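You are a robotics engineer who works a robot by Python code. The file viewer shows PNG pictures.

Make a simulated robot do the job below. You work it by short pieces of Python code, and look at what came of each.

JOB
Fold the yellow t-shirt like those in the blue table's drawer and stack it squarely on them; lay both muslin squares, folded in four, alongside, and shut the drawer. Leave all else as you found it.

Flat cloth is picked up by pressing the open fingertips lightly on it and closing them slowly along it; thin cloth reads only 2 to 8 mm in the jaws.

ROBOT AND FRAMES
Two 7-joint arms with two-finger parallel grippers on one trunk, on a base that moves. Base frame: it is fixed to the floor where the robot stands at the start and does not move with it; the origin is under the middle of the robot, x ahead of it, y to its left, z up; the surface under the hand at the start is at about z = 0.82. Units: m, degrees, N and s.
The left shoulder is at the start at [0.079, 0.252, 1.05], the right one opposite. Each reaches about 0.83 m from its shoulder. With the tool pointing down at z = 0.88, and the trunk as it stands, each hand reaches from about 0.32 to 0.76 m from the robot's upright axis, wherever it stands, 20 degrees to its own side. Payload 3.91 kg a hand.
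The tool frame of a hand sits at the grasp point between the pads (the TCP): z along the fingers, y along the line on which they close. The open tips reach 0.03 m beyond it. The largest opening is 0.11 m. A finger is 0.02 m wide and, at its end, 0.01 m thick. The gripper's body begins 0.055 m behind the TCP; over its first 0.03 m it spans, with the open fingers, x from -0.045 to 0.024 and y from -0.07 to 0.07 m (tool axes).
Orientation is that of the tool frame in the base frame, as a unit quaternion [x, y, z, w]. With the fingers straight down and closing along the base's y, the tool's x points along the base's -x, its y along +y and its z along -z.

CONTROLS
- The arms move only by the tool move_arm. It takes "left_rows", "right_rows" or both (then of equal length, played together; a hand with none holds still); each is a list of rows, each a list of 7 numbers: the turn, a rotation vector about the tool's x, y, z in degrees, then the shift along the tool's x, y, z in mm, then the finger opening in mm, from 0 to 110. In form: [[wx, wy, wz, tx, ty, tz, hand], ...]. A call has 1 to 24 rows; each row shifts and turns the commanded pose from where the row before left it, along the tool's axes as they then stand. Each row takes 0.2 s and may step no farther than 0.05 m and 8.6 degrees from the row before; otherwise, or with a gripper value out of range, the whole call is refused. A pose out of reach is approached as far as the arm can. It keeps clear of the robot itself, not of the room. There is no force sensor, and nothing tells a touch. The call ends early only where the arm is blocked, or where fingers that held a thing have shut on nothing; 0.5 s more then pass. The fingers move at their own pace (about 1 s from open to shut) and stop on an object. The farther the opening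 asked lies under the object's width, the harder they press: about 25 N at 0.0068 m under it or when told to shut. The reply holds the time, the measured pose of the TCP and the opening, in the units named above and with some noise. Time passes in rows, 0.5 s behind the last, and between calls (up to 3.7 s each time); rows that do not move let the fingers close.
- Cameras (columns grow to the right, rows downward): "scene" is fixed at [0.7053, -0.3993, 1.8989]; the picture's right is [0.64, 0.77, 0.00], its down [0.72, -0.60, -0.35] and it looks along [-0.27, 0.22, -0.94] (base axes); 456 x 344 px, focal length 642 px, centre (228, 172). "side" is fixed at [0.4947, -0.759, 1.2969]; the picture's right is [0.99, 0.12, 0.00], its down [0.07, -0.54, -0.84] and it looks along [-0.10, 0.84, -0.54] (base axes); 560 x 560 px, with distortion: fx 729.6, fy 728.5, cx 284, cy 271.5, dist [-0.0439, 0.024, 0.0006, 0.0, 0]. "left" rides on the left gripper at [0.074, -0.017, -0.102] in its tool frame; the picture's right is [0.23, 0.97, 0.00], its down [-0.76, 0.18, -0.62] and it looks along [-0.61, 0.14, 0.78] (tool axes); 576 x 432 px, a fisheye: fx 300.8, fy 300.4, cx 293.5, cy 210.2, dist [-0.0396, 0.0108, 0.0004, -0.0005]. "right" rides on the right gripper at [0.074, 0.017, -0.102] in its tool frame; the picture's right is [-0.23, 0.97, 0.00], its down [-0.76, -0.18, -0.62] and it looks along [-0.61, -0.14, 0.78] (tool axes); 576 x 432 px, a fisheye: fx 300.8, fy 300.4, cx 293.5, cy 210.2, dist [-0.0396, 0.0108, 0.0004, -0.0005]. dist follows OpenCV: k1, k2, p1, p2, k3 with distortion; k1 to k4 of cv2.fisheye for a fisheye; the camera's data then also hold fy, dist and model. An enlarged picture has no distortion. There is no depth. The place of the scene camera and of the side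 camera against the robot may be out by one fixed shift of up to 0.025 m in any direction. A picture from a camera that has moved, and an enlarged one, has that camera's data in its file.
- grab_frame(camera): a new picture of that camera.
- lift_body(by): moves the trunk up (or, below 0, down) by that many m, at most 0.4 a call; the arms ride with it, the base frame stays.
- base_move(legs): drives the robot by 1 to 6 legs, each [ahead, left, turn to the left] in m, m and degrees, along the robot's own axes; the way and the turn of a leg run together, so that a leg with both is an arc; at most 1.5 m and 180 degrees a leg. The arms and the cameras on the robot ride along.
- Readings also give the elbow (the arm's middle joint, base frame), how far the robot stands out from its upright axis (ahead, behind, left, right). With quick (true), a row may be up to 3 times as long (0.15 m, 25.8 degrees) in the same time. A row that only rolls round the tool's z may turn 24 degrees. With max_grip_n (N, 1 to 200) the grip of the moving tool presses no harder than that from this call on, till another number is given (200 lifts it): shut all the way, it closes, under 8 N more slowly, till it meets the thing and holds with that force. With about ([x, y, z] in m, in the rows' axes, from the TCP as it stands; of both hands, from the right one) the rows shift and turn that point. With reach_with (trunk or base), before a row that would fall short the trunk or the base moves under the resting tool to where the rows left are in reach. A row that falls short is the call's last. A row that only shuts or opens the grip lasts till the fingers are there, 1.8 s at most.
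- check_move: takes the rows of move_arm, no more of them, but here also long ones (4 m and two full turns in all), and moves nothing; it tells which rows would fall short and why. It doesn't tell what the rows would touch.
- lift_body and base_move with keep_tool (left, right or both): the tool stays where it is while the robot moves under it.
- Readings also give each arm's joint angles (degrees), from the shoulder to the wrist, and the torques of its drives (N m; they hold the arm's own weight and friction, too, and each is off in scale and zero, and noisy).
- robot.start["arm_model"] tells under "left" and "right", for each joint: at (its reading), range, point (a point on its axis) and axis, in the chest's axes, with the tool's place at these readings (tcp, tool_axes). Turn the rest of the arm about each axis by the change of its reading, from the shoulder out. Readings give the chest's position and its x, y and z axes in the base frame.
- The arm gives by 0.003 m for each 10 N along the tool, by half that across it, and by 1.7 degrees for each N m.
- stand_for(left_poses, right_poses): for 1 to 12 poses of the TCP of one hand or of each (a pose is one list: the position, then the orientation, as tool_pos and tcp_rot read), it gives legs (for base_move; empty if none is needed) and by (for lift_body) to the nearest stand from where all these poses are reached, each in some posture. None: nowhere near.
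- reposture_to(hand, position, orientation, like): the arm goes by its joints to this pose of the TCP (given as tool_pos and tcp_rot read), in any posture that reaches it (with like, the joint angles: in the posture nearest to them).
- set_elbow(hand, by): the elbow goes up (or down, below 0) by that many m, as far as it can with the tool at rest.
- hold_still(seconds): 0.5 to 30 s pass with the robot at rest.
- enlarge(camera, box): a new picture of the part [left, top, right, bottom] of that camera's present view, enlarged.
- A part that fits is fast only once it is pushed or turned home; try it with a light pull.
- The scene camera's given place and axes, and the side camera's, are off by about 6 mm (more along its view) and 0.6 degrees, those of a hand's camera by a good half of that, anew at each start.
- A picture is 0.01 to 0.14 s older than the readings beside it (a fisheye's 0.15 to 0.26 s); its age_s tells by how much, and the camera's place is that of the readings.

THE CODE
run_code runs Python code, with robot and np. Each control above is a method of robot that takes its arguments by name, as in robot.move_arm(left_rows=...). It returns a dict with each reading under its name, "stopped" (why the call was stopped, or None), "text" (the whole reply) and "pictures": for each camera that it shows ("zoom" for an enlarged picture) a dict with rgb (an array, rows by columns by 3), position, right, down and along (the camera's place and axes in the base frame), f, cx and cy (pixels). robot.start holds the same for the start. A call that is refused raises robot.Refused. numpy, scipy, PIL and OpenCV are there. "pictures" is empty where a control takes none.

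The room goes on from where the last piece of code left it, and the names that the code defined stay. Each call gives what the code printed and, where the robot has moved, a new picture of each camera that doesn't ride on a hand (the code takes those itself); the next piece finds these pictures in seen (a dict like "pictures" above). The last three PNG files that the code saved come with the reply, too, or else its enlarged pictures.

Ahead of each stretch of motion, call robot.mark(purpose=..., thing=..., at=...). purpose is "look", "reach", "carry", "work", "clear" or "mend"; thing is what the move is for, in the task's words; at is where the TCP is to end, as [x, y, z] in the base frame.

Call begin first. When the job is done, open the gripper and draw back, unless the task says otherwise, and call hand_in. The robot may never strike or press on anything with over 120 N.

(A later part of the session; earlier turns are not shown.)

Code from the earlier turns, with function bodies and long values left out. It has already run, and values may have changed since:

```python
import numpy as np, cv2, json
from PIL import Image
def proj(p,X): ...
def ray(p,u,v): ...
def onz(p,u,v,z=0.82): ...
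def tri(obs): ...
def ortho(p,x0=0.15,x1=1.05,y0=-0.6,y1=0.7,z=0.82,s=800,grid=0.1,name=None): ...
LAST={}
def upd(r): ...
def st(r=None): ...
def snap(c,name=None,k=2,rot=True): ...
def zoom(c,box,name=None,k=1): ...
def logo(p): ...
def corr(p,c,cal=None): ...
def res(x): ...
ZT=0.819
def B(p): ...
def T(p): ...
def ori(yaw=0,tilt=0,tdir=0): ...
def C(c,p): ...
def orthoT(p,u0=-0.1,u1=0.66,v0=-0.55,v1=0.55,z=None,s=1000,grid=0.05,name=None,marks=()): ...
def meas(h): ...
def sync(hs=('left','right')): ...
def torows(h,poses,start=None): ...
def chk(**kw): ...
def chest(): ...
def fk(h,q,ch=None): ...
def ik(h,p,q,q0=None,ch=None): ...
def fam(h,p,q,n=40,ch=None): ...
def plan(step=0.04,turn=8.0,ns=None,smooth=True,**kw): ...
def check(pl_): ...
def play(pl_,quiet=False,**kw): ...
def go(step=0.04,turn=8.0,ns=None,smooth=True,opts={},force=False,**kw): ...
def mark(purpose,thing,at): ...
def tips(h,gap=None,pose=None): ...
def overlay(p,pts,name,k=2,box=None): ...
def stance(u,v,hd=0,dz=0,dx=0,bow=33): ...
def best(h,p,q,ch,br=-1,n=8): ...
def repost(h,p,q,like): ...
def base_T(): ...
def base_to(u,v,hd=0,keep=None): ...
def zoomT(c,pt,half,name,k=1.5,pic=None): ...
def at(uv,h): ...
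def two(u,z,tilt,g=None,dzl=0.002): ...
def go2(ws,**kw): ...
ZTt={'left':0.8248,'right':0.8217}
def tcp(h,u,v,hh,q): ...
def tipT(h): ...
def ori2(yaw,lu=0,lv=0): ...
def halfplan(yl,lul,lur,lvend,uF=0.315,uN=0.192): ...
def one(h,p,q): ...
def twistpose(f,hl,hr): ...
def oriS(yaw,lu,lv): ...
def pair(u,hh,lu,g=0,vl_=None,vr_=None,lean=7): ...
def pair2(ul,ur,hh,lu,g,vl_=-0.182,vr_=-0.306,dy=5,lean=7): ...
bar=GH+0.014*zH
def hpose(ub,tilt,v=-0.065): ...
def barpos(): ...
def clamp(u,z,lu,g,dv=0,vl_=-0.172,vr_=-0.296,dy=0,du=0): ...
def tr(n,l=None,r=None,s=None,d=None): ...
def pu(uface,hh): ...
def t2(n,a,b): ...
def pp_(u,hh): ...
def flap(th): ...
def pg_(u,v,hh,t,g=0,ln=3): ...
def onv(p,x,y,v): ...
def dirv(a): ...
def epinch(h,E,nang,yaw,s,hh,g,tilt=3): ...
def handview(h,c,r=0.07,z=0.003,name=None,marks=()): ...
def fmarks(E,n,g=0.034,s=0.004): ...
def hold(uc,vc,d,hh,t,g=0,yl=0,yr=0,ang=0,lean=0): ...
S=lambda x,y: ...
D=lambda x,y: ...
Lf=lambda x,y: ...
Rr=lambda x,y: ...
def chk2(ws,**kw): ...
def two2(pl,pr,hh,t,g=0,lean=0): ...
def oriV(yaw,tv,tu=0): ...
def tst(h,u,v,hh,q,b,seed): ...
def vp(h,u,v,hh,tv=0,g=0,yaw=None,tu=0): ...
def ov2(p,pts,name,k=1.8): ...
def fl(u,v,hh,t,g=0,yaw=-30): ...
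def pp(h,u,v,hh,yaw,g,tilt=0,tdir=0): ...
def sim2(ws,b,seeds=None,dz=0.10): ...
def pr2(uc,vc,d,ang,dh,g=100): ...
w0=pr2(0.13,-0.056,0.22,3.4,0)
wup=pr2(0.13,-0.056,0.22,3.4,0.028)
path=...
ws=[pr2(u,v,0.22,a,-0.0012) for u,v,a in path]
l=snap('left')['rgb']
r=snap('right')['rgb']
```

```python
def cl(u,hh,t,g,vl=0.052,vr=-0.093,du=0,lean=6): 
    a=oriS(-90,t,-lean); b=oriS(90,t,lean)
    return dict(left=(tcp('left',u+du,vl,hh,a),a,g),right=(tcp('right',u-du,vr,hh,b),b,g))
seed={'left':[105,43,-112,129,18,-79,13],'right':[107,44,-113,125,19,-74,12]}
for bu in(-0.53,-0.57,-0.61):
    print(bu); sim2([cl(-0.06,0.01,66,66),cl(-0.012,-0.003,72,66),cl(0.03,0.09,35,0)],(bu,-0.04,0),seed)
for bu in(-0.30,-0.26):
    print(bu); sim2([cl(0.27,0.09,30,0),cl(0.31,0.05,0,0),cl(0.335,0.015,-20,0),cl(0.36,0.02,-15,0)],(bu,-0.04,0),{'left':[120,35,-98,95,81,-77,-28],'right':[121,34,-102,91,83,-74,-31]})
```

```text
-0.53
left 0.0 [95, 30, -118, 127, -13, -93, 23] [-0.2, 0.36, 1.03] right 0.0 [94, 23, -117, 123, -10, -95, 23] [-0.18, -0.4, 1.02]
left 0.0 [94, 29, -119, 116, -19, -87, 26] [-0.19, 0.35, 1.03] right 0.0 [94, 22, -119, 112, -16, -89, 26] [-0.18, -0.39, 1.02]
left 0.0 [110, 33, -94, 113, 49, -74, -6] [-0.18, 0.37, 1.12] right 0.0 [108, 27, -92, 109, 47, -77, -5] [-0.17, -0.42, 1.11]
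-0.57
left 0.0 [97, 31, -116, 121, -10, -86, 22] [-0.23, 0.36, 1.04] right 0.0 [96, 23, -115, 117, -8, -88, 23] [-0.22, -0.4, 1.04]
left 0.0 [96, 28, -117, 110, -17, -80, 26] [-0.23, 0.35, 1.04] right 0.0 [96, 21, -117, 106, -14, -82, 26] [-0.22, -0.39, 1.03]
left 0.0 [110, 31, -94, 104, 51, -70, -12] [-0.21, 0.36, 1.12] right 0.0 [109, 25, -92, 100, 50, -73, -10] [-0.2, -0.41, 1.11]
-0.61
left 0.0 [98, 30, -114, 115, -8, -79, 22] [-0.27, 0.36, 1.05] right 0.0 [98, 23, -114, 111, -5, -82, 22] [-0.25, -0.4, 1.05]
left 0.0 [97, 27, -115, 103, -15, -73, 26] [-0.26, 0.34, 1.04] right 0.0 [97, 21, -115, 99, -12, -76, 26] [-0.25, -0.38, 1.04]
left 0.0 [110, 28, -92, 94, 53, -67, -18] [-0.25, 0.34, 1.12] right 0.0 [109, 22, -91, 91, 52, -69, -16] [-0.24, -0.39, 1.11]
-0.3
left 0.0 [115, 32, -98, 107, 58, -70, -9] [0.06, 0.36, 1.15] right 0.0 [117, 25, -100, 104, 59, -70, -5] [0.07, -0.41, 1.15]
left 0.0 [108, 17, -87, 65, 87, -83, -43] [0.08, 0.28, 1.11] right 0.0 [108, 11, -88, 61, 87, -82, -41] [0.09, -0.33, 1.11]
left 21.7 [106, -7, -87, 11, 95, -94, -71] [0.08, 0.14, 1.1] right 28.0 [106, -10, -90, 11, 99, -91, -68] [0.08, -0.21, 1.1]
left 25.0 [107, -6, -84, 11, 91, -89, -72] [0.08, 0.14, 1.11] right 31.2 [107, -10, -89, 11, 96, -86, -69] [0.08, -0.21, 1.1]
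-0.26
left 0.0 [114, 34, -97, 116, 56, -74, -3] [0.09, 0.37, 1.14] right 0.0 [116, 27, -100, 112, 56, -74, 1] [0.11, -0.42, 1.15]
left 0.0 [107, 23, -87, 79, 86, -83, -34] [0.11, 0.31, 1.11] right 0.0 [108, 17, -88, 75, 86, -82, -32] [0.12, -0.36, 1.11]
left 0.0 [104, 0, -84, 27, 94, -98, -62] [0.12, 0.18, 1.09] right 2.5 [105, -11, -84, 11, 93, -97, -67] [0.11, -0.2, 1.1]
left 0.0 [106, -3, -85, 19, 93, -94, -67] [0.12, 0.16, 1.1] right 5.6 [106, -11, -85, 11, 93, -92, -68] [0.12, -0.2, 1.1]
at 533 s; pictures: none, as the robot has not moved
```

```python
go2([pr2(0.147,-0.03,0.22,90,-0.0012)],step=0.006)
mark('reach','pink muslin square: overhanging end',cl(-0.012,-0.003,72,66)['left'][0])
w1=pr2(0.147,-0.03,0.22,90,0.03,96)
w2=dict(left=pp('left',0.08,0.035,0.08,-45,80,18),right=pp('right',0.20,-0.10,0.085,135,80,18))
w3=cl(0.135,0.075,48,70)
ok=go2([w1,w2,w3],step=[0.016,0.04,0.04])
if ok:
    base_to(-0.52,-0.04,0)
    go2([cl(-0.065,0.012,66,70)],step=0.025)
    ZL=zoom('left',[170,60,420,240]); ZR=zoom('right',[170,60,420,240]); Image.fromarray(np.hstack([ZL['rgb'],ZR['rgb']])).resize((1500,750),Image.LANCZOS).save('a.png')
    zoom('side',[90,170,290,350],'b.png',1.6); orthoT(C('scene',snap('scene')),-0.08,0.40,-0.30,0.2,s=1700,z=ZT+0.003,grid=0.05,name='c.png')
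```

```text
left at [ 0.0368 -0.0303  0.854 ] err mm [-0.2 -0.3  1.4] deg 0.5 gap 0.1001 q [102.0, 19.0, -97.0, 118.0, 73.0, -86.0, 100.0] elb [0.06 0.28 1.07]
right at [ 0.2567 -0.0305  0.854 ] err mm [-0.3 -0.5  2.7] deg 0.5 gap 0.1001 q [109.0, 0.0, -102.0, 60.0, 91.0, -77.0, -120.0] elb [ 0.08 -0.28  1.11]
left at [0.1126 0.0547 0.9206] err mm [-0.2 -0.4  0.8] deg 0.2 gap 0.0698 q [122.0, 30.0, -122.0, 140.0, 24.0, -85.0, 31.0] elb [0.05 0.34 1.17]
right at [ 0.1126 -0.0969  0.9168] err mm [-0.2 -0.7  0.1] deg 0.1 gap 0.0713 q [110.0, 21.0, -109.0, 133.0, 26.0, -94.0, 25.0] elb [ 0.07 -0.4   1.12]
base [-0.519 -0.041  0.7  ] None t 539.5 [array([-0.099,  0.069,  0.921]), array([-0.098, -0.082,  0.917])]
left at [-0.0923  0.0548  0.8486] err mm [-0.  -0.3 -0.3] deg 0.2 gap 0.0698 q [104.0, 24.0, -130.0, 129.0, -9.0, -98.0, 34.0] elb [-0.16  0.33  1.07]
right at [-0.0921 -0.0963  0.8452] err mm [ 0.2 -0.2 -0.6] deg 0.3 gap 0.0713 q [101.0, 18.0, -126.0, 125.0, -6.0, -100.0, 33.0] elb [-0.15 -0.37  1.05]
at 540 s; pictures: scene, side, a.png, b.png, c.png
```

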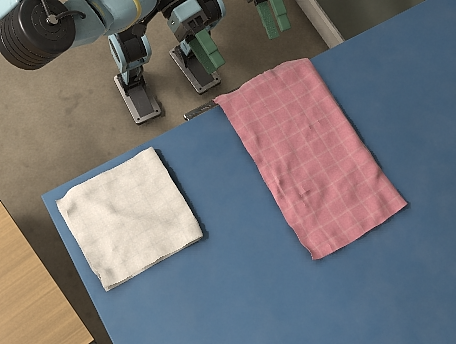

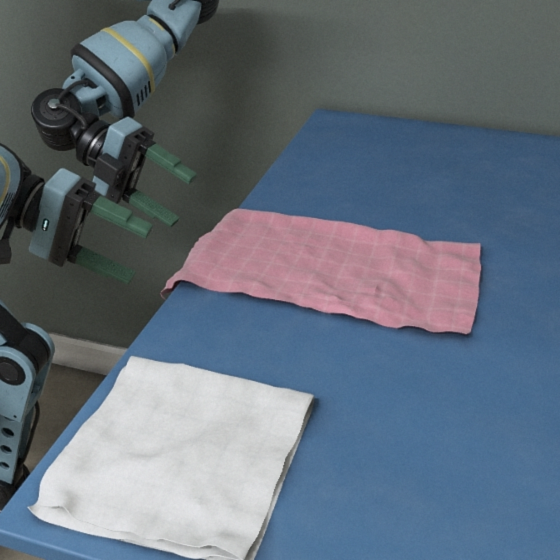

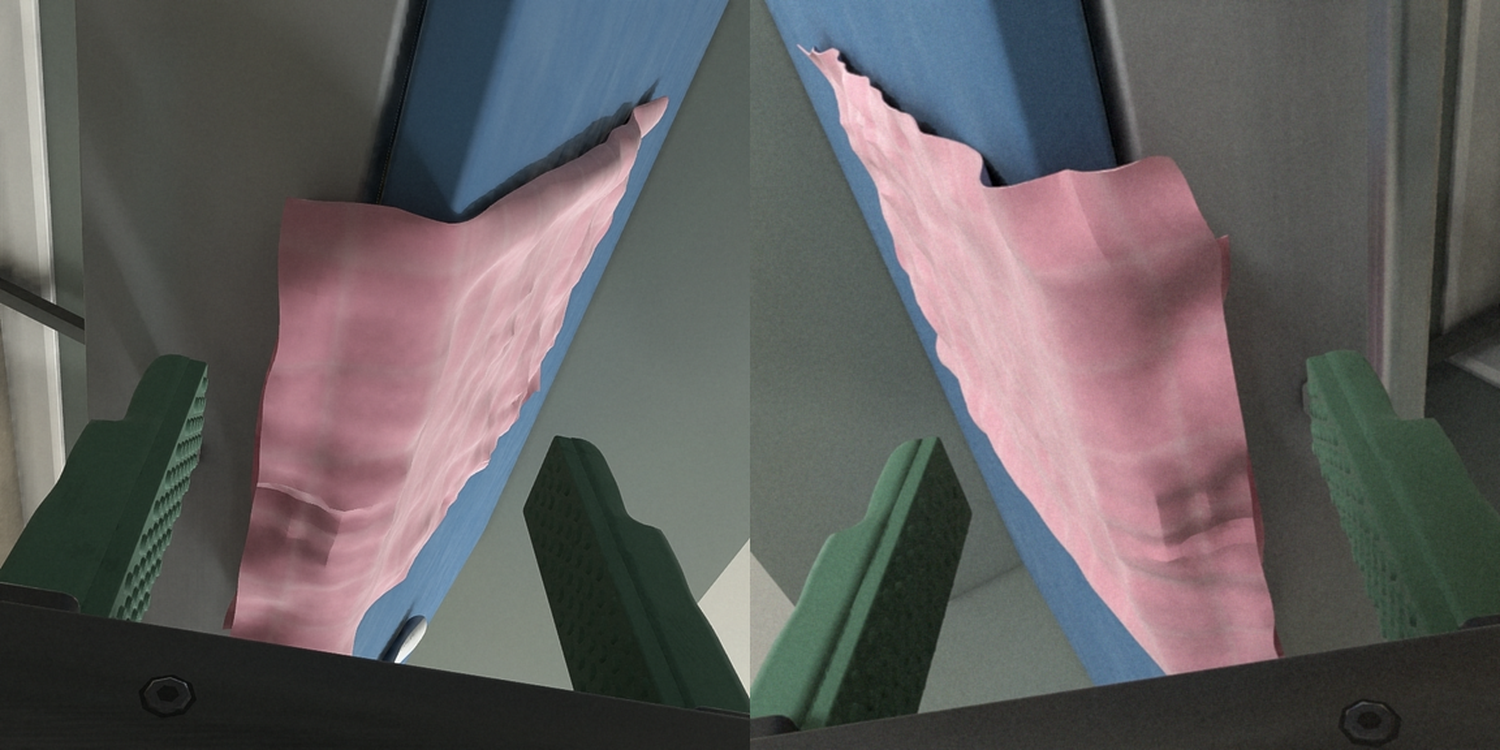

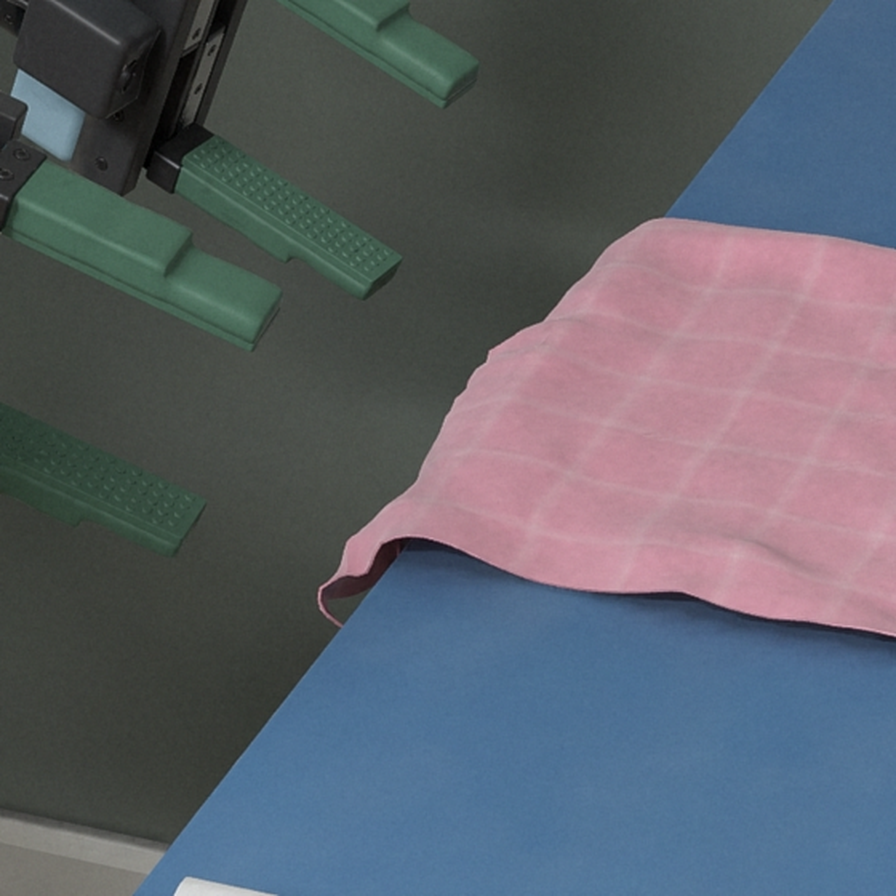

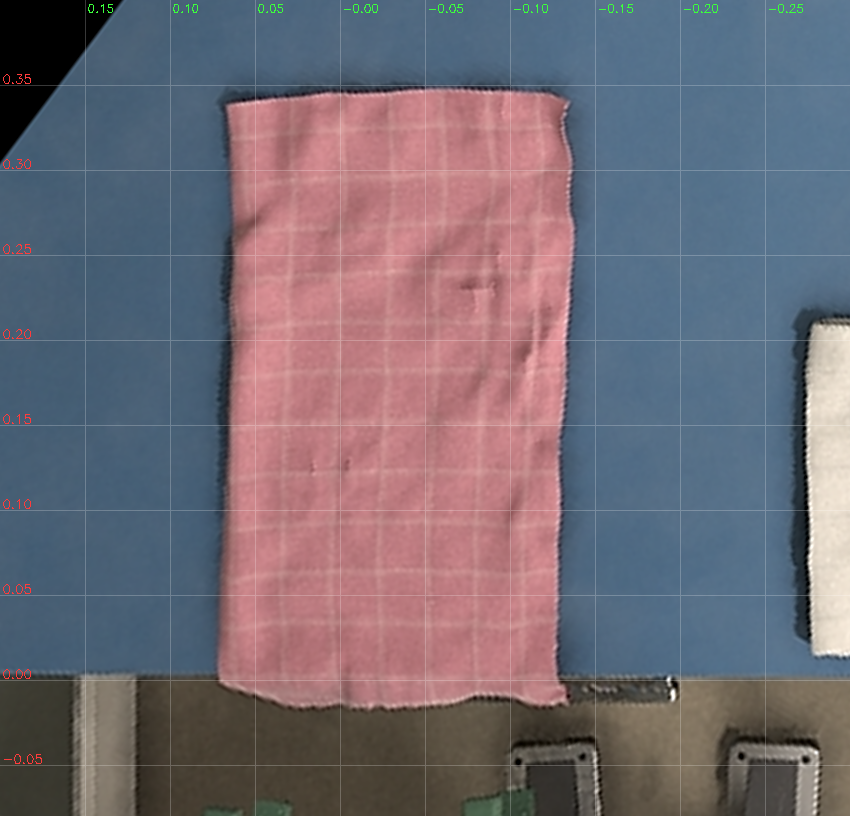

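```python
pl,pr=C('left',ZL),C('right',ZR); k=750/576
ZL2=zoom('left',[210,80,330,200],'a.png',1.4); ZR2=zoom('right',[290,70,410,190],'b.png',1.4); ZD=zoom('side',[150,255,210,315],'c.png',1.4)
print(tipT('left'),tipT('right'))
```

```text
[-0.06502818  0.05163733  0.01164053] [-0.06482192 -0.0930879   0.01143495]
at 540 s; pictures: a.png, b.png, c.png
```

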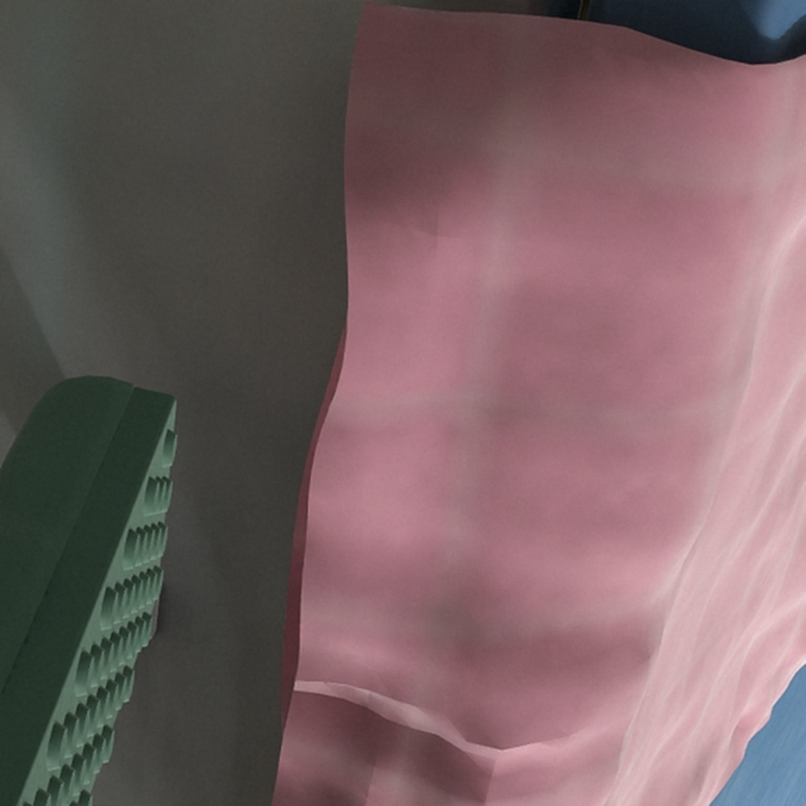

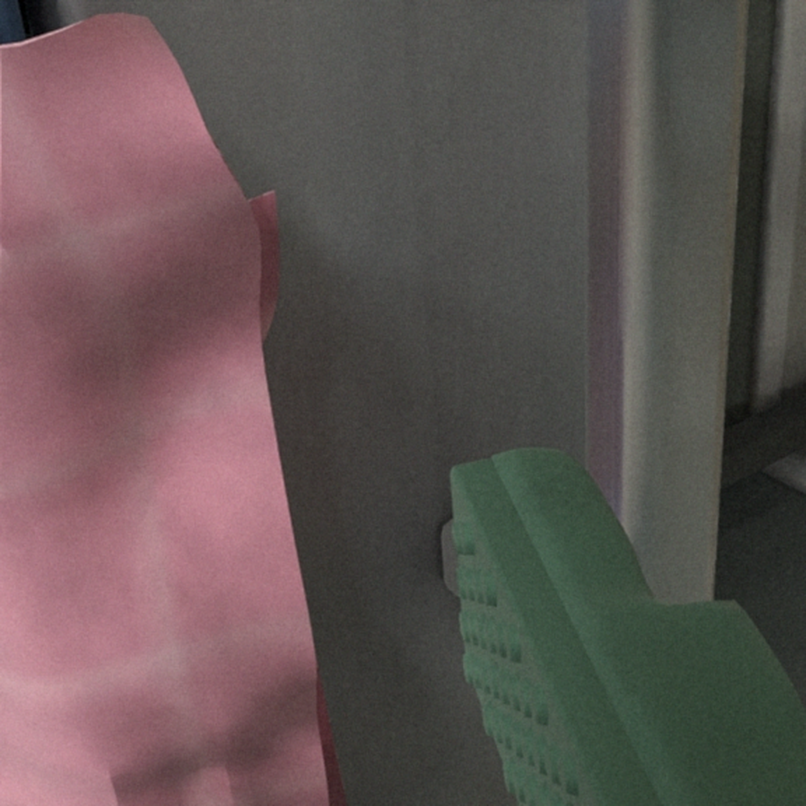

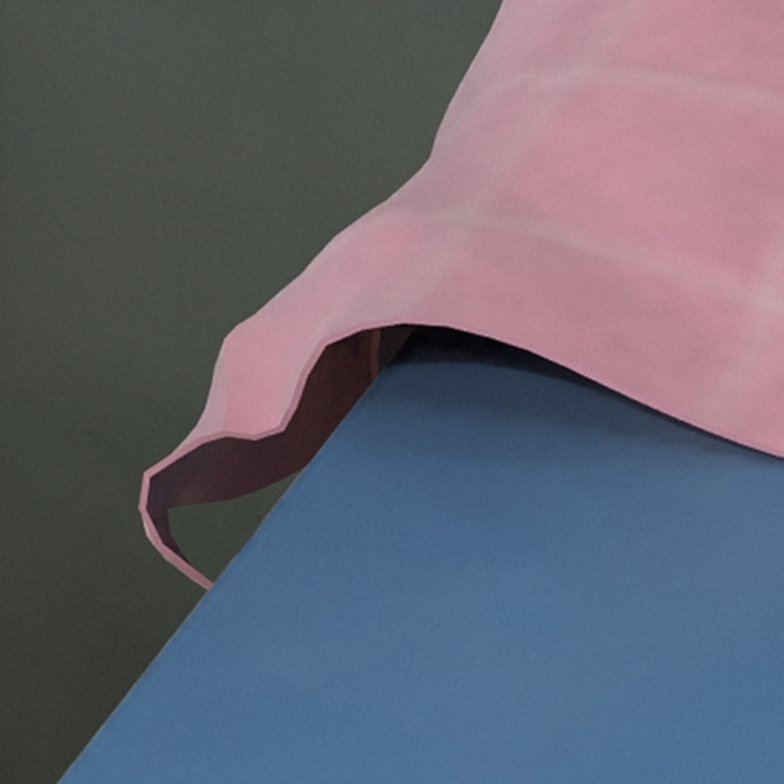

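```python
pl2,pr2_=C('left',ZL2),C('right',ZR2); ps=C('scene',snap('scene'))
for nm,o in dict(lowcorner=[(pr2_,275/1.4,191/1.4),(pl,225/k,628/k)],mid=[(pl2,295/1.4,685/1.4),(pr,(1252-750)/k,500/k)]).items():
    X,e=tri(o); print(nm,T(X).round(4),round(T(X)[2]-ZT,4),np.round(e,4))
def onv(p,x,y,v):
    o=T(p['position']); d=T(p['position']+ray(p,x,y))-o; return o+d*(v-o[1])/d[1]
for v in(0.074,0.070): print('left corner',onv(pl2,363/1.4,4/1.4,v).round(4))
print('left edge at table',onv(pl2,750/1.4,63/1.4,0.073).round(4))
def onu(p,x,y,u):
    o=T(p['position']); d=T(p['position']+ray(p,x,y))-o; return o+d*(u-o[0])/d[0]
for u in(-0.008,-0.015,-0.02): print(u,'L',onu(pl2,346/1.4,200/1.4,u).round(4),'R',onu(pr2_,275/1.4,400/1.4,u).round(4))
print('table edge in left',onu(pl,455/k,210/k,0.0).round(4),'bottom',onu(pl,383/k,200/k,0.0).round(4),'right',onu(pr,(1010-750)/k,150/k,0).round(4),onu(pr,(1115-750)/k,150/k,0).round(4))
```

```text
lowcorner [-0.0094 -0.0986  0.7793] -0.0397 [0.0013 0.0013]
mid [-0.0152 -0.0164  0.787 ] -0.032 [0.0011 0.0011]
left corner [-0.0234  0.074   0.7887]
left corner [-0.013   0.07    0.7835]
left edge at table [0.0039 0.073  0.82  ]
-0.008 L [-0.008   0.047   0.7821] R [-0.008  -0.0728  0.7811]
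-0.015 L [-0.015   0.0505  0.7856] R [-0.015  -0.0771  0.7845]
-0.02 L [-0.02    0.053   0.7882] R [-0.02   -0.0802  0.7869]
table edge in left [0.     0.0776 0.8218] bottom [0.     0.0736 0.8033] right [ 0.     -0.1331  0.8231] [-0.     -0.1246  0.7989]
at 540 s; pictures: none, as the robot has not moved
```

```python
def clh(u,dh,t,g,**kw):
    low=(g/2000+0.008)*np.sin(np.radians(t))
    a=cl(u,low-0.0008+dh,t,g,**kw); b=cl(u,low+0.001+dh,t,g,**kw); return dict(left=a['left'],right=b['right'])
kw=dict(vl=0.035,vr=-0.088,lean=7)
ws=[cl(-0.02,0.06,56,44),clh(0.12,0.05,44,14,**kw),clh(0.19,0.022,40,10,**kw),clh(0.195,0.0,40,10,**kw)]
mark('mend','pink muslin square: less overhang',clh(0.214,0,40,10,**kw)['left'][0])
ok=go2(ws,step=[0.035,0.04,0.03,0.012])
if ok:
    go2([clh(0.214,0.0,40,10,**kw)],step=0.007)
    zoom('side',[145,205,245,305],'b.png',1.4); orthoT(C('scene',snap('scene')),-0.08,0.40,-0.30,0.2,s=1700,z=ZT+0.003,grid=0.05,name='c.png')
```

```text
left at [0.1753 0.0383 0.8595] err mm [-0.6 -0.3  4.3] deg 0.3 gap 0.0086 q [112.0, 15.0, -113.0, 70.0, 54.0, -43.0, -13.0] elb [-0.13  0.27  1.12]
right at [ 0.1753 -0.0913  0.857 ] err mm [-0.5  0.4  3.1] deg 0.2 gap 0.0086 q [110.0, 12.0, -110.0, 68.0, 52.0, -45.0, -13.0] elb [-0.13 -0.34  1.11]
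left at [0.1945 0.0376 0.8599] err mm [-0.4 -1.   4.7] deg 0.3 gap 0.009 q [111.0, 13.0, -112.0, 64.0, 58.0, -41.0, -19.0] elb [-0.13  0.26  1.12]
right at [ 0.1942 -0.0912  0.857 ] err mm [-0.6  0.4  3.1] deg 0.2 gap 0.009 q [109.0, 10.0, -110.0, 61.0, 57.0, -43.0, -18.0] elb [-0.13 -0.32  1.11]
at 545 s; pictures: scene, side, b.png, c.png
```

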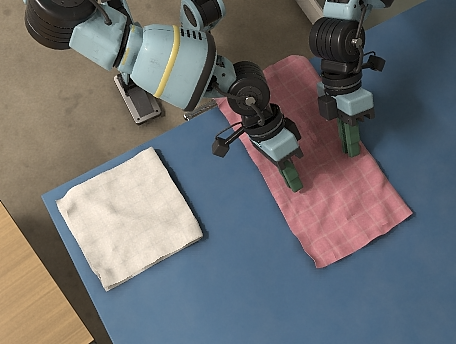

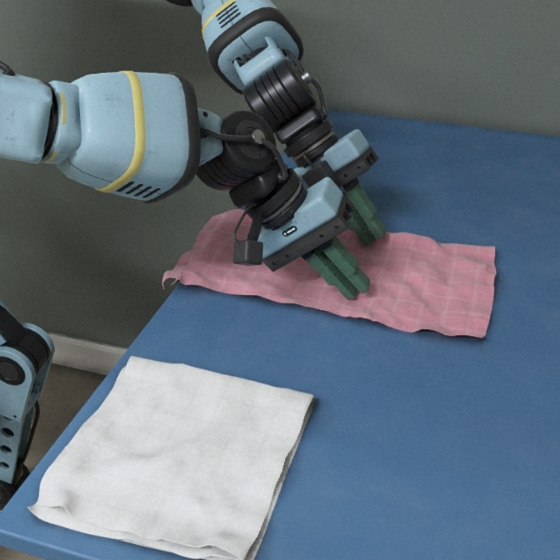

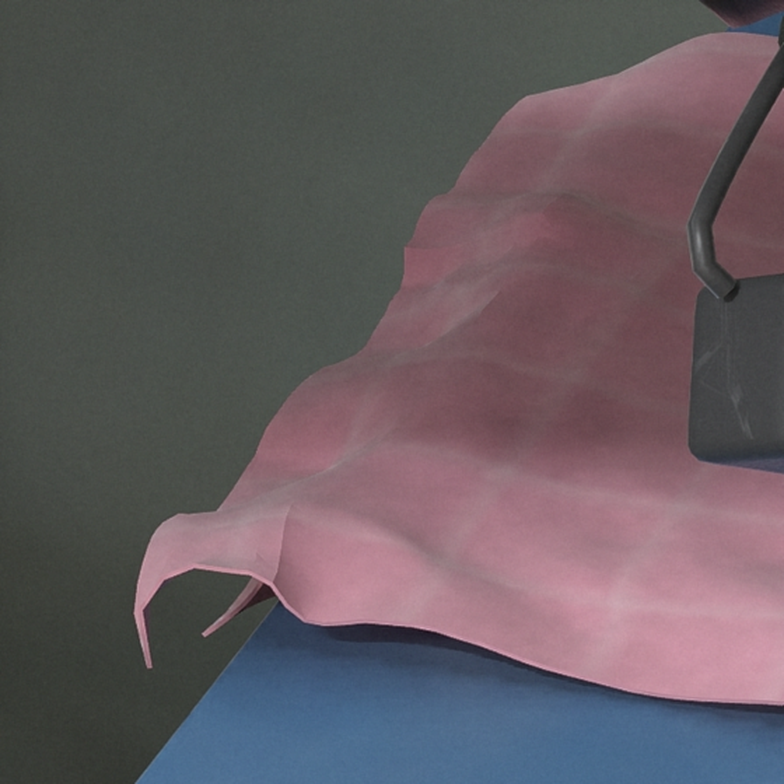

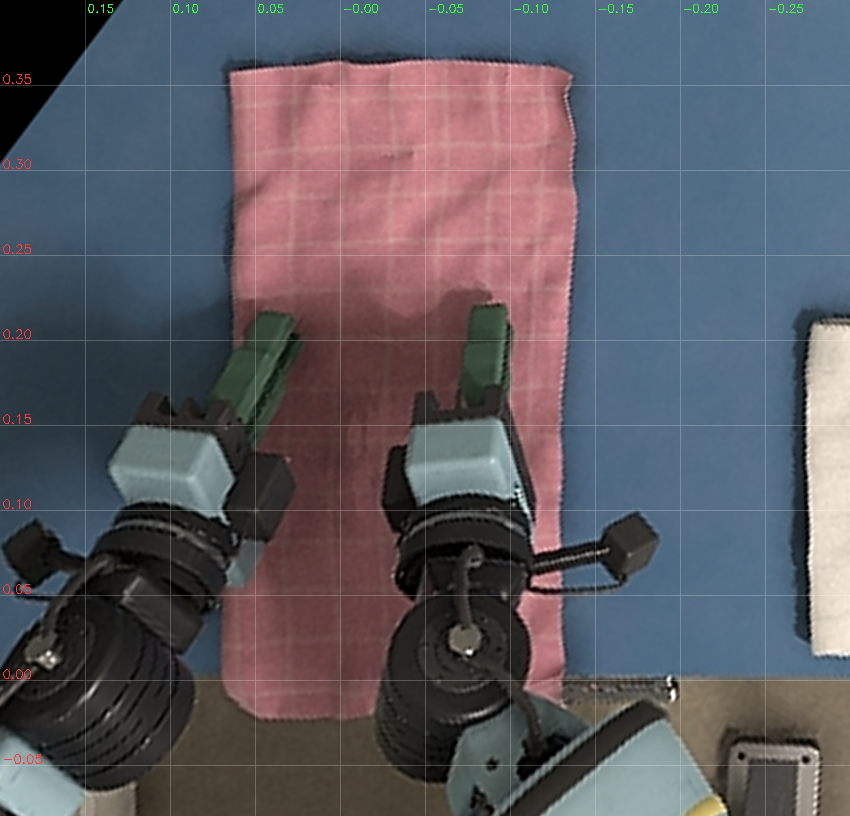

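```python
kc=dict(vl=0.047,vr=-0.086,lean=7)
mark('reach','pink muslin square: overhanging end',cl(-0.004,0.0,75,50,**kc)['left'][0])
go2([clh(0.205,0.025,40,12,**kw),cl(0.09,0.065,48,30,**kc),cl(-0.03,0.045,62,50,**kc),cl(-0.05,0.008,74,54,**kc)],step=[0.018,0.04,0.04,0.02])
ZL=zoom('left',[190,60,390,240]); ZR=zoom('right',[190,60,390,240]); Image.fromarray(np.hstack([ZL['rgb'],ZR['rgb']])).resize((1500,750),Image.LANCZOS).save('a.png')
ZD=zoom('side',[125,195,245,315],'b.png',1.6)
```

```text
left at [-0.0788  0.0503  0.8411] err mm [-0.1 -0.3  0.1] deg 0.1 gap 0.0526 q [94.0, 26.0, -125.0, 123.0, -23.0, -96.0, 28.0] elb [-0.18  0.34  1.03]
right at [-0.0767 -0.09    0.838 ] err mm [ 1.9 -0.3  0.1] deg 0.3 gap 0.0526 q [96.0, 17.0, -127.0, 119.0, -16.0, -100.0, 31.0] elb [-0.16 -0.37  1.03]
at 549 s; pictures: scene, side, a.png, b.png
```

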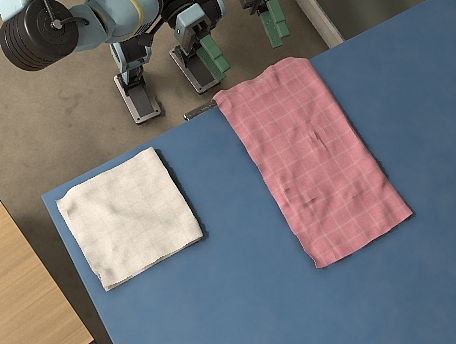

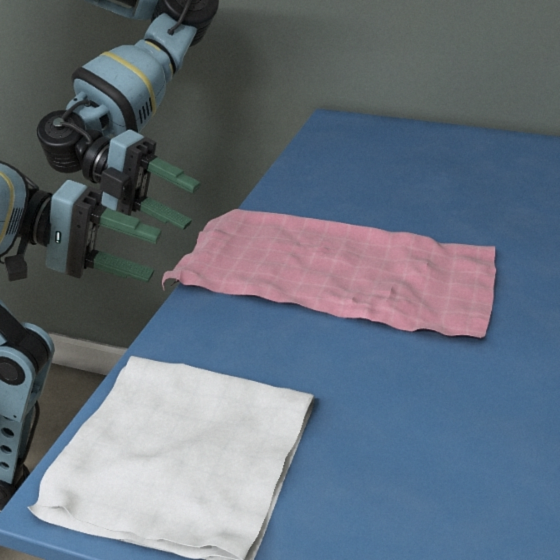

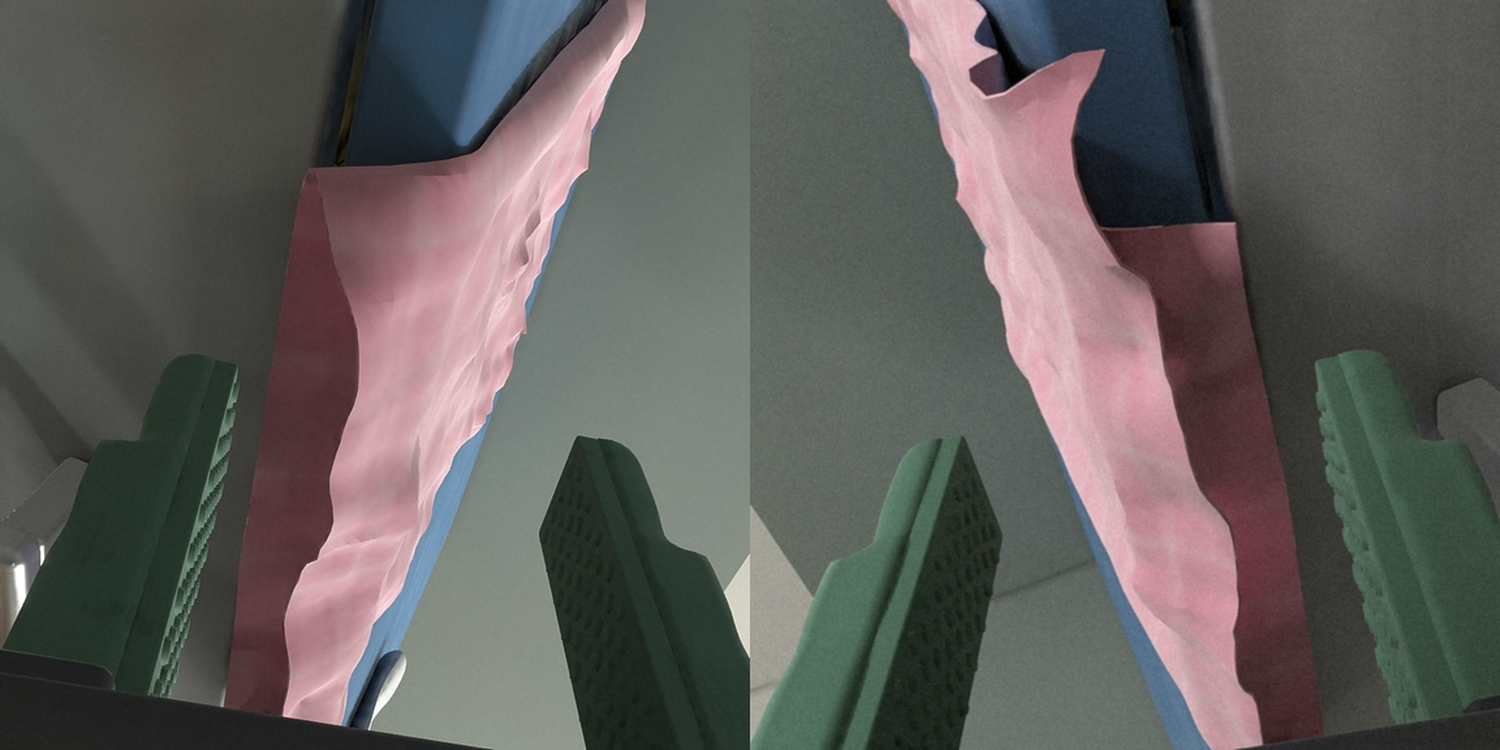

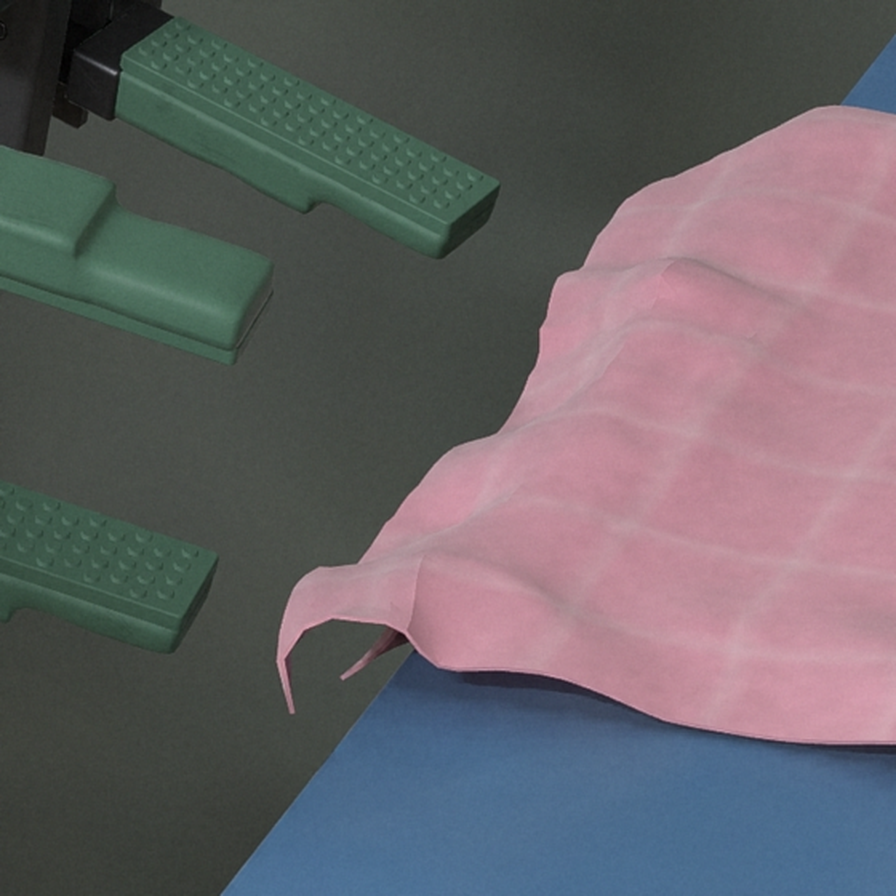

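```python
pl,pr,pd_=C('left',ZL),C('right',ZR),C('side',ZD)
for nm,o in dict(lowcorner=[(pr,485/k,223/k),(pd_,343/1.6,678/1.6)],topcorner=[(pr,354/k,49/k),(pd_,292/1.6,712/1.6)]).items():
    X,e=tri(o); print(nm,T(X).round(4),round(T(X)[2]-ZT,4),np.round(e,4))
# lower edge: intersect left rays with the plane of the edge seen by the right camera
o=pr['position']; n=np.cross(ray(pr,487/k,240/k),ray(pr,572/k,730/k))
for x,y in((304,175),(275,330),(250,500),(230,680)):
    d=ray(pl,x/k,y/k); X=pl['position']+d*((o-pl['position'])@n)/(d@n); print(T(X).round(4))
for v in(0.073,0.070): print('left corner',onv(pl,305/k,172/k,v).round(4))
print('right cam',T(pr['position']).round(4),'left cam',T(pl['position']).round(4),bar)
for x,y in((1318,360),(1322,425)): 
    for v in(-0.096,-0.076): print(onv(pr,(x-750)/k,y/k,v).round(4),end=' ')
    print()
print([T(x).round(4) for x in tips('right')])
```

```text
lowcorner [-0.0211 -0.1053  0.8011] -0.0179 [0.002 0.002]
topcorner [-0.0155 -0.1343  0.8142] -0.0048 [0.0019 0.0019]
[-0.0227  0.0719  0.8035]
[-0.051   0.0608  0.8117]
[-0.0438  0.0227  0.8096]
[ 0.0733 -0.171   0.7754]
left corner [-0.024  0.073  0.804]
left corner [-0.0167  0.07    0.8017]
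right cam [-0.1686 -0.1757  0.8455] left cam [-0.1729  0.1335  0.8507] [-0.04223163 -0.065       0.75037902]
[-0.0535 -0.096   0.8035] [-0.0246 -0.076   0.793 ] 
[-0.0678 -0.096   0.8093] [-0.0425 -0.076   0.8002] 
[array([-0.0564, -0.0764,  0.8049]), array([-0.0591, -0.0764,  0.7953]), array([-0.054 , -0.0962,  0.8043]), array([-0.0567, -0.0962,  0.7946]), array([-0.0421, -0.0763,  0.8555]), array([-0.0394, -0.0763,  0.8651]), array([-0.0397, -0.0961,  0.8549]), array([-0.0369, -0.0961,  0.8645])]
at 549 s; pictures: none, as the robot has not moved
```

```python
def cz(ul,zl,t,g,vl=0.052,vr=-0.088,lean=7):
    u=ul+g/2000*np.cos(np.radians(t)); z=zl+g/2000*np.sin(np.radians(t))
    a=cl(u,z-ZTt['left'],t,g,vl,vr,0,lean); b=cl(u,z-ZTt['right'],t,g,vl,vr,0,lean); return dict(left=a['left'],right=b['right'])
ok=go2([cz(-0.035,0.794,78,54),cz(-0.010,0.793,80,54)],step=0.011)
ZL=zoom('left',[190,60,390,240]); ZR=zoom('right',[190,60,390,240]); Image.fromarray(np.hstack([ZL['rgb'],ZR['rgb']])).resize((1500,750),Image.LANCZOS).save('a.png')
if ok:
    go2([cz(-0.011,0.810,80,34)],step=0.006,ns=[4])
    ZL=zoom('left',[190,60,390,240]); ZR=zoom('right',[190,60,390,240]); Image.fromarray(np.hstack([ZL['rgb'],ZR['rgb']])).resize((1500,750),Image.LANCZOS).save('b.png')
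    ZD=zoom('side',[125,195,245,315],'c.png',1.6)
```

```text
left at [-0.0348  0.0556  0.8251] err mm [-0.2 -0.   0.3] deg 0.3 gap 0.0526 q [91.0, 27.0, -123.0, 113.0, -30.0, -90.0, 29.0] elb [-0.19  0.34  1.02]
right at [-0.0325 -0.0918  0.8249] err mm [ 2.2 -0.1  0.1] deg 0.5 gap 0.0526 q [91.0, 20.0, -122.0, 109.0, -25.0, -93.0, 29.0] elb [-0.17 -0.38  1.01]
left at [-0.0377  0.0554  0.8318] err mm [-0.3 -0.3 -0.1] deg 0.2 gap 0.0338 q [92.0, 28.0, -122.0, 114.0, -30.0, -90.0, 28.0] elb [-0.19  0.34  1.02]
right at [-0.0352 -0.0918  0.8315] err mm [ 2.2 -0.1 -0.4] deg 0.3 gap 0.0335 q [92.0, 20.0, -122.0, 110.0, -25.0, -94.0, 28.0] elb [-0.17 -0.38  1.01]
at 552 s; pictures: scene, side, a.png, b.png, c.png
```

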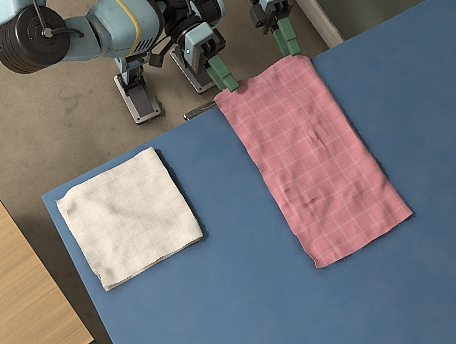

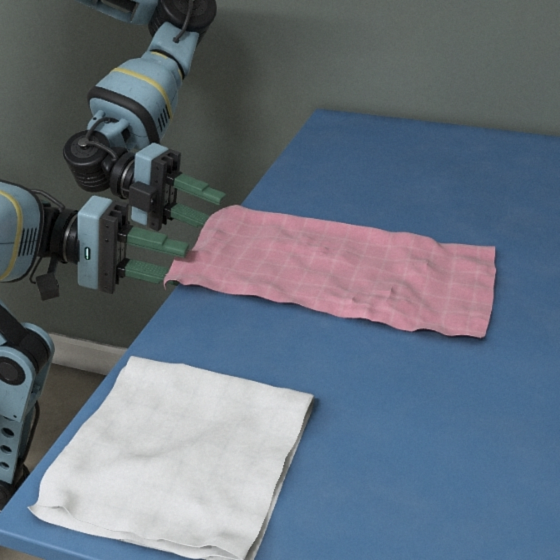

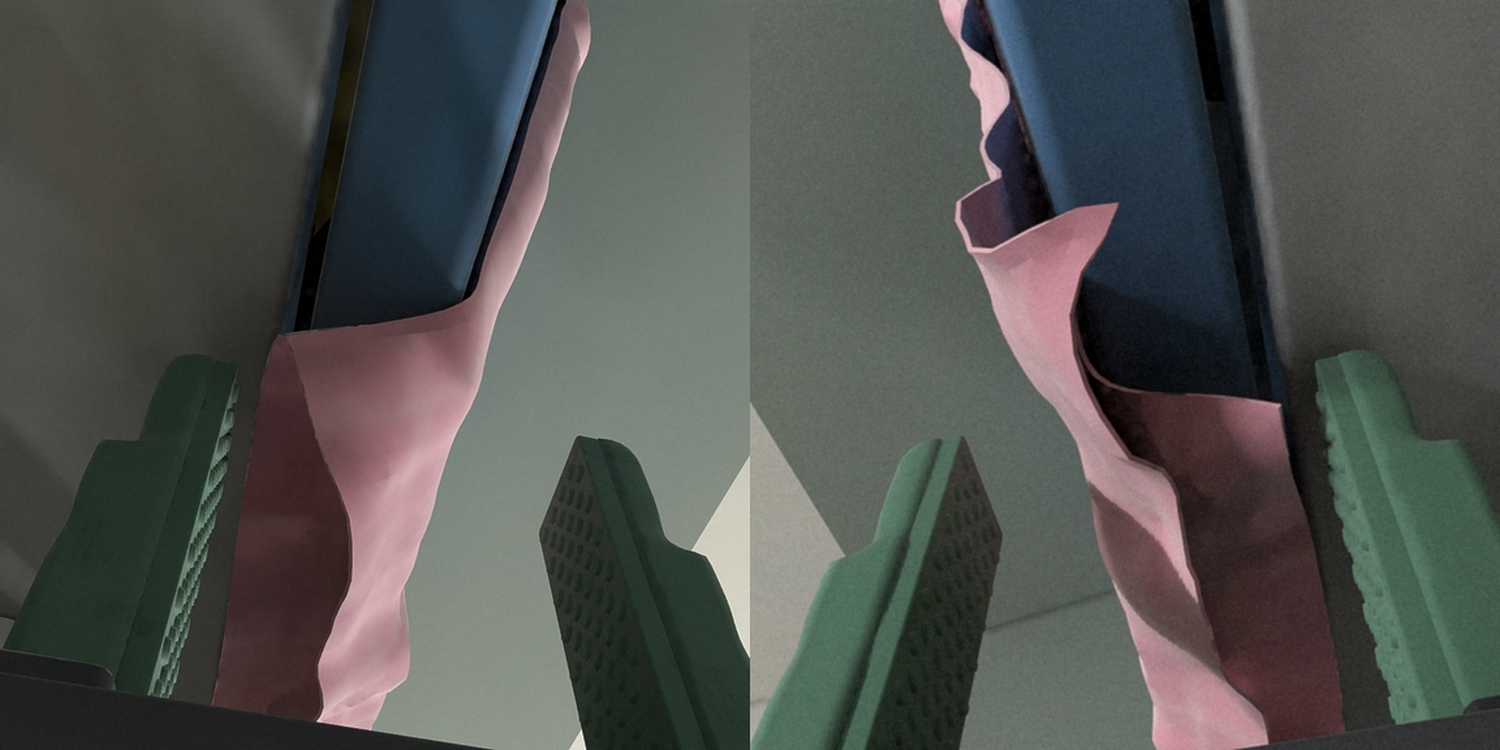

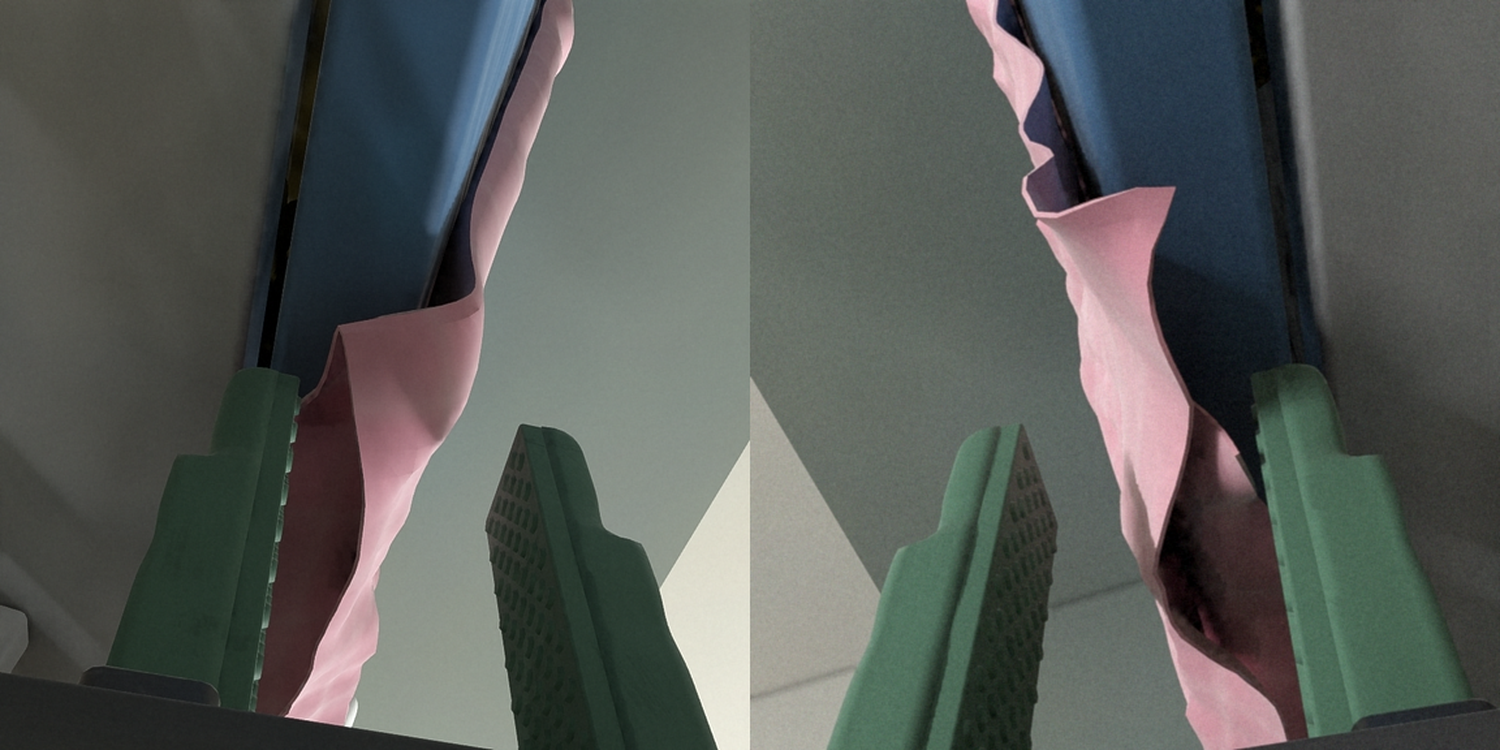

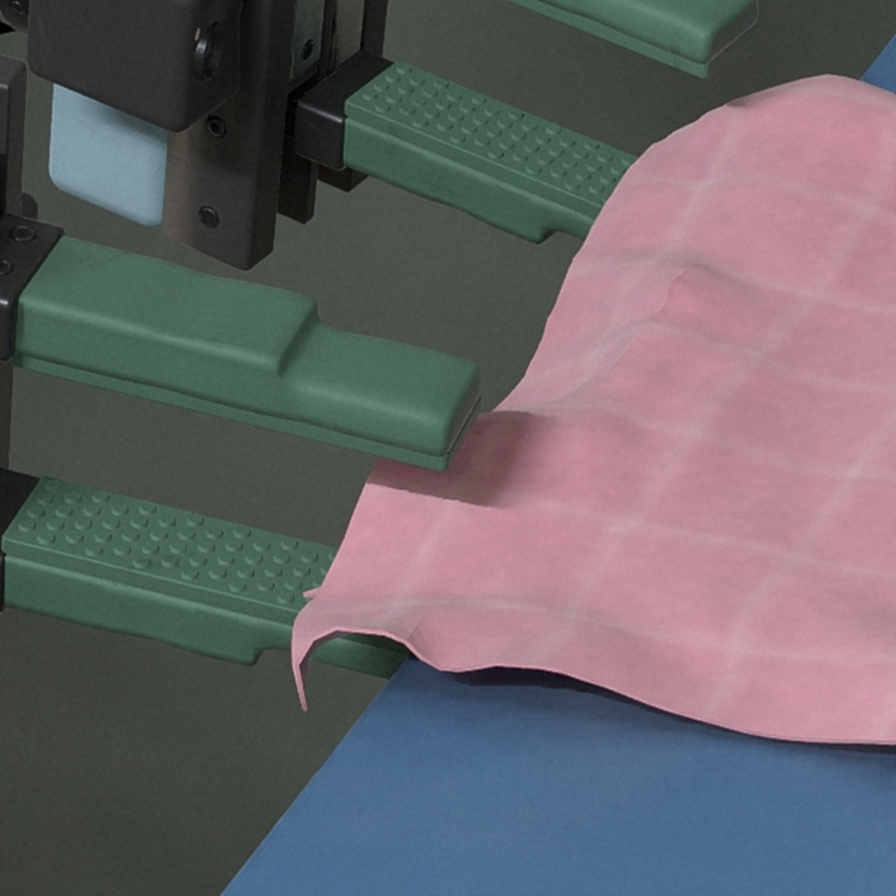

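```python
mark('work','pink muslin square: fold in four',cl(0.335,0.015,-12,0)['left'][0])
go2([cz(-0.009,0.819,80,20),cz(-0.005,0.824,80,0),cz(-0.005,0.824,80,0)],step=0.006,ns=[3,4,1])
if min(LAST['left_finger_gap'],LAST['right_finger_gap'])>0.001:
    k2=dict(vl=0.051,vr=-0.089,lean=7)
    go2([cl(0.003,0.035,70,0,**k2),cl(0.035,0.092,45,0,**k2)],step=[0.016,0.025])
ZL=zoom('left',[190,60,390,240]); ZR=zoom('right',[190,60,390,240]); Image.fromarray(np.hstack([ZL['rgb'],ZR['rgb']])).resize((1500,750),Image.LANCZOS).save('b.png')
ZD=zoom('side',[140,90,400,350],'c.png',1.6)
```

```text
left at [-0.035   0.0554  0.8297] err mm [-0.6 -0.3  0.5] deg 0.3 gap 0.0018 q [91.0, 28.0, -122.0, 114.0, -30.0, -90.0, 28.0] elb [-0.19  0.34  1.02]
right at [-0.0331 -0.0918  0.8297] err mm [ 1.3 -0.2  0.5] deg 0.2 gap 0.0025 q [92.0, 20.0, -122.0, 110.0, -25.0, -93.0, 28.0] elb [-0.17 -0.38  1.01]
left at [0.0134 0.0543 0.9374] err mm [-0.6 -0.3 -0.5] deg 0.3 gap 0.0018 q [114.0, 34.0, -105.0, 119.0, 35.0, -71.0, 7.0] elb [-0.17  0.37  1.14]
right at [ 0.0149 -0.0934  0.934 ] err mm [ 0.9 -0.8 -0.8] deg 0.3 gap 0.0022 q [110.0, 28.0, -101.0, 116.0, 34.0, -76.0, 7.0] elb [-0.15 -0.42  1.12]
at 556 s; pictures: scene, side, b.png, c.png
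```

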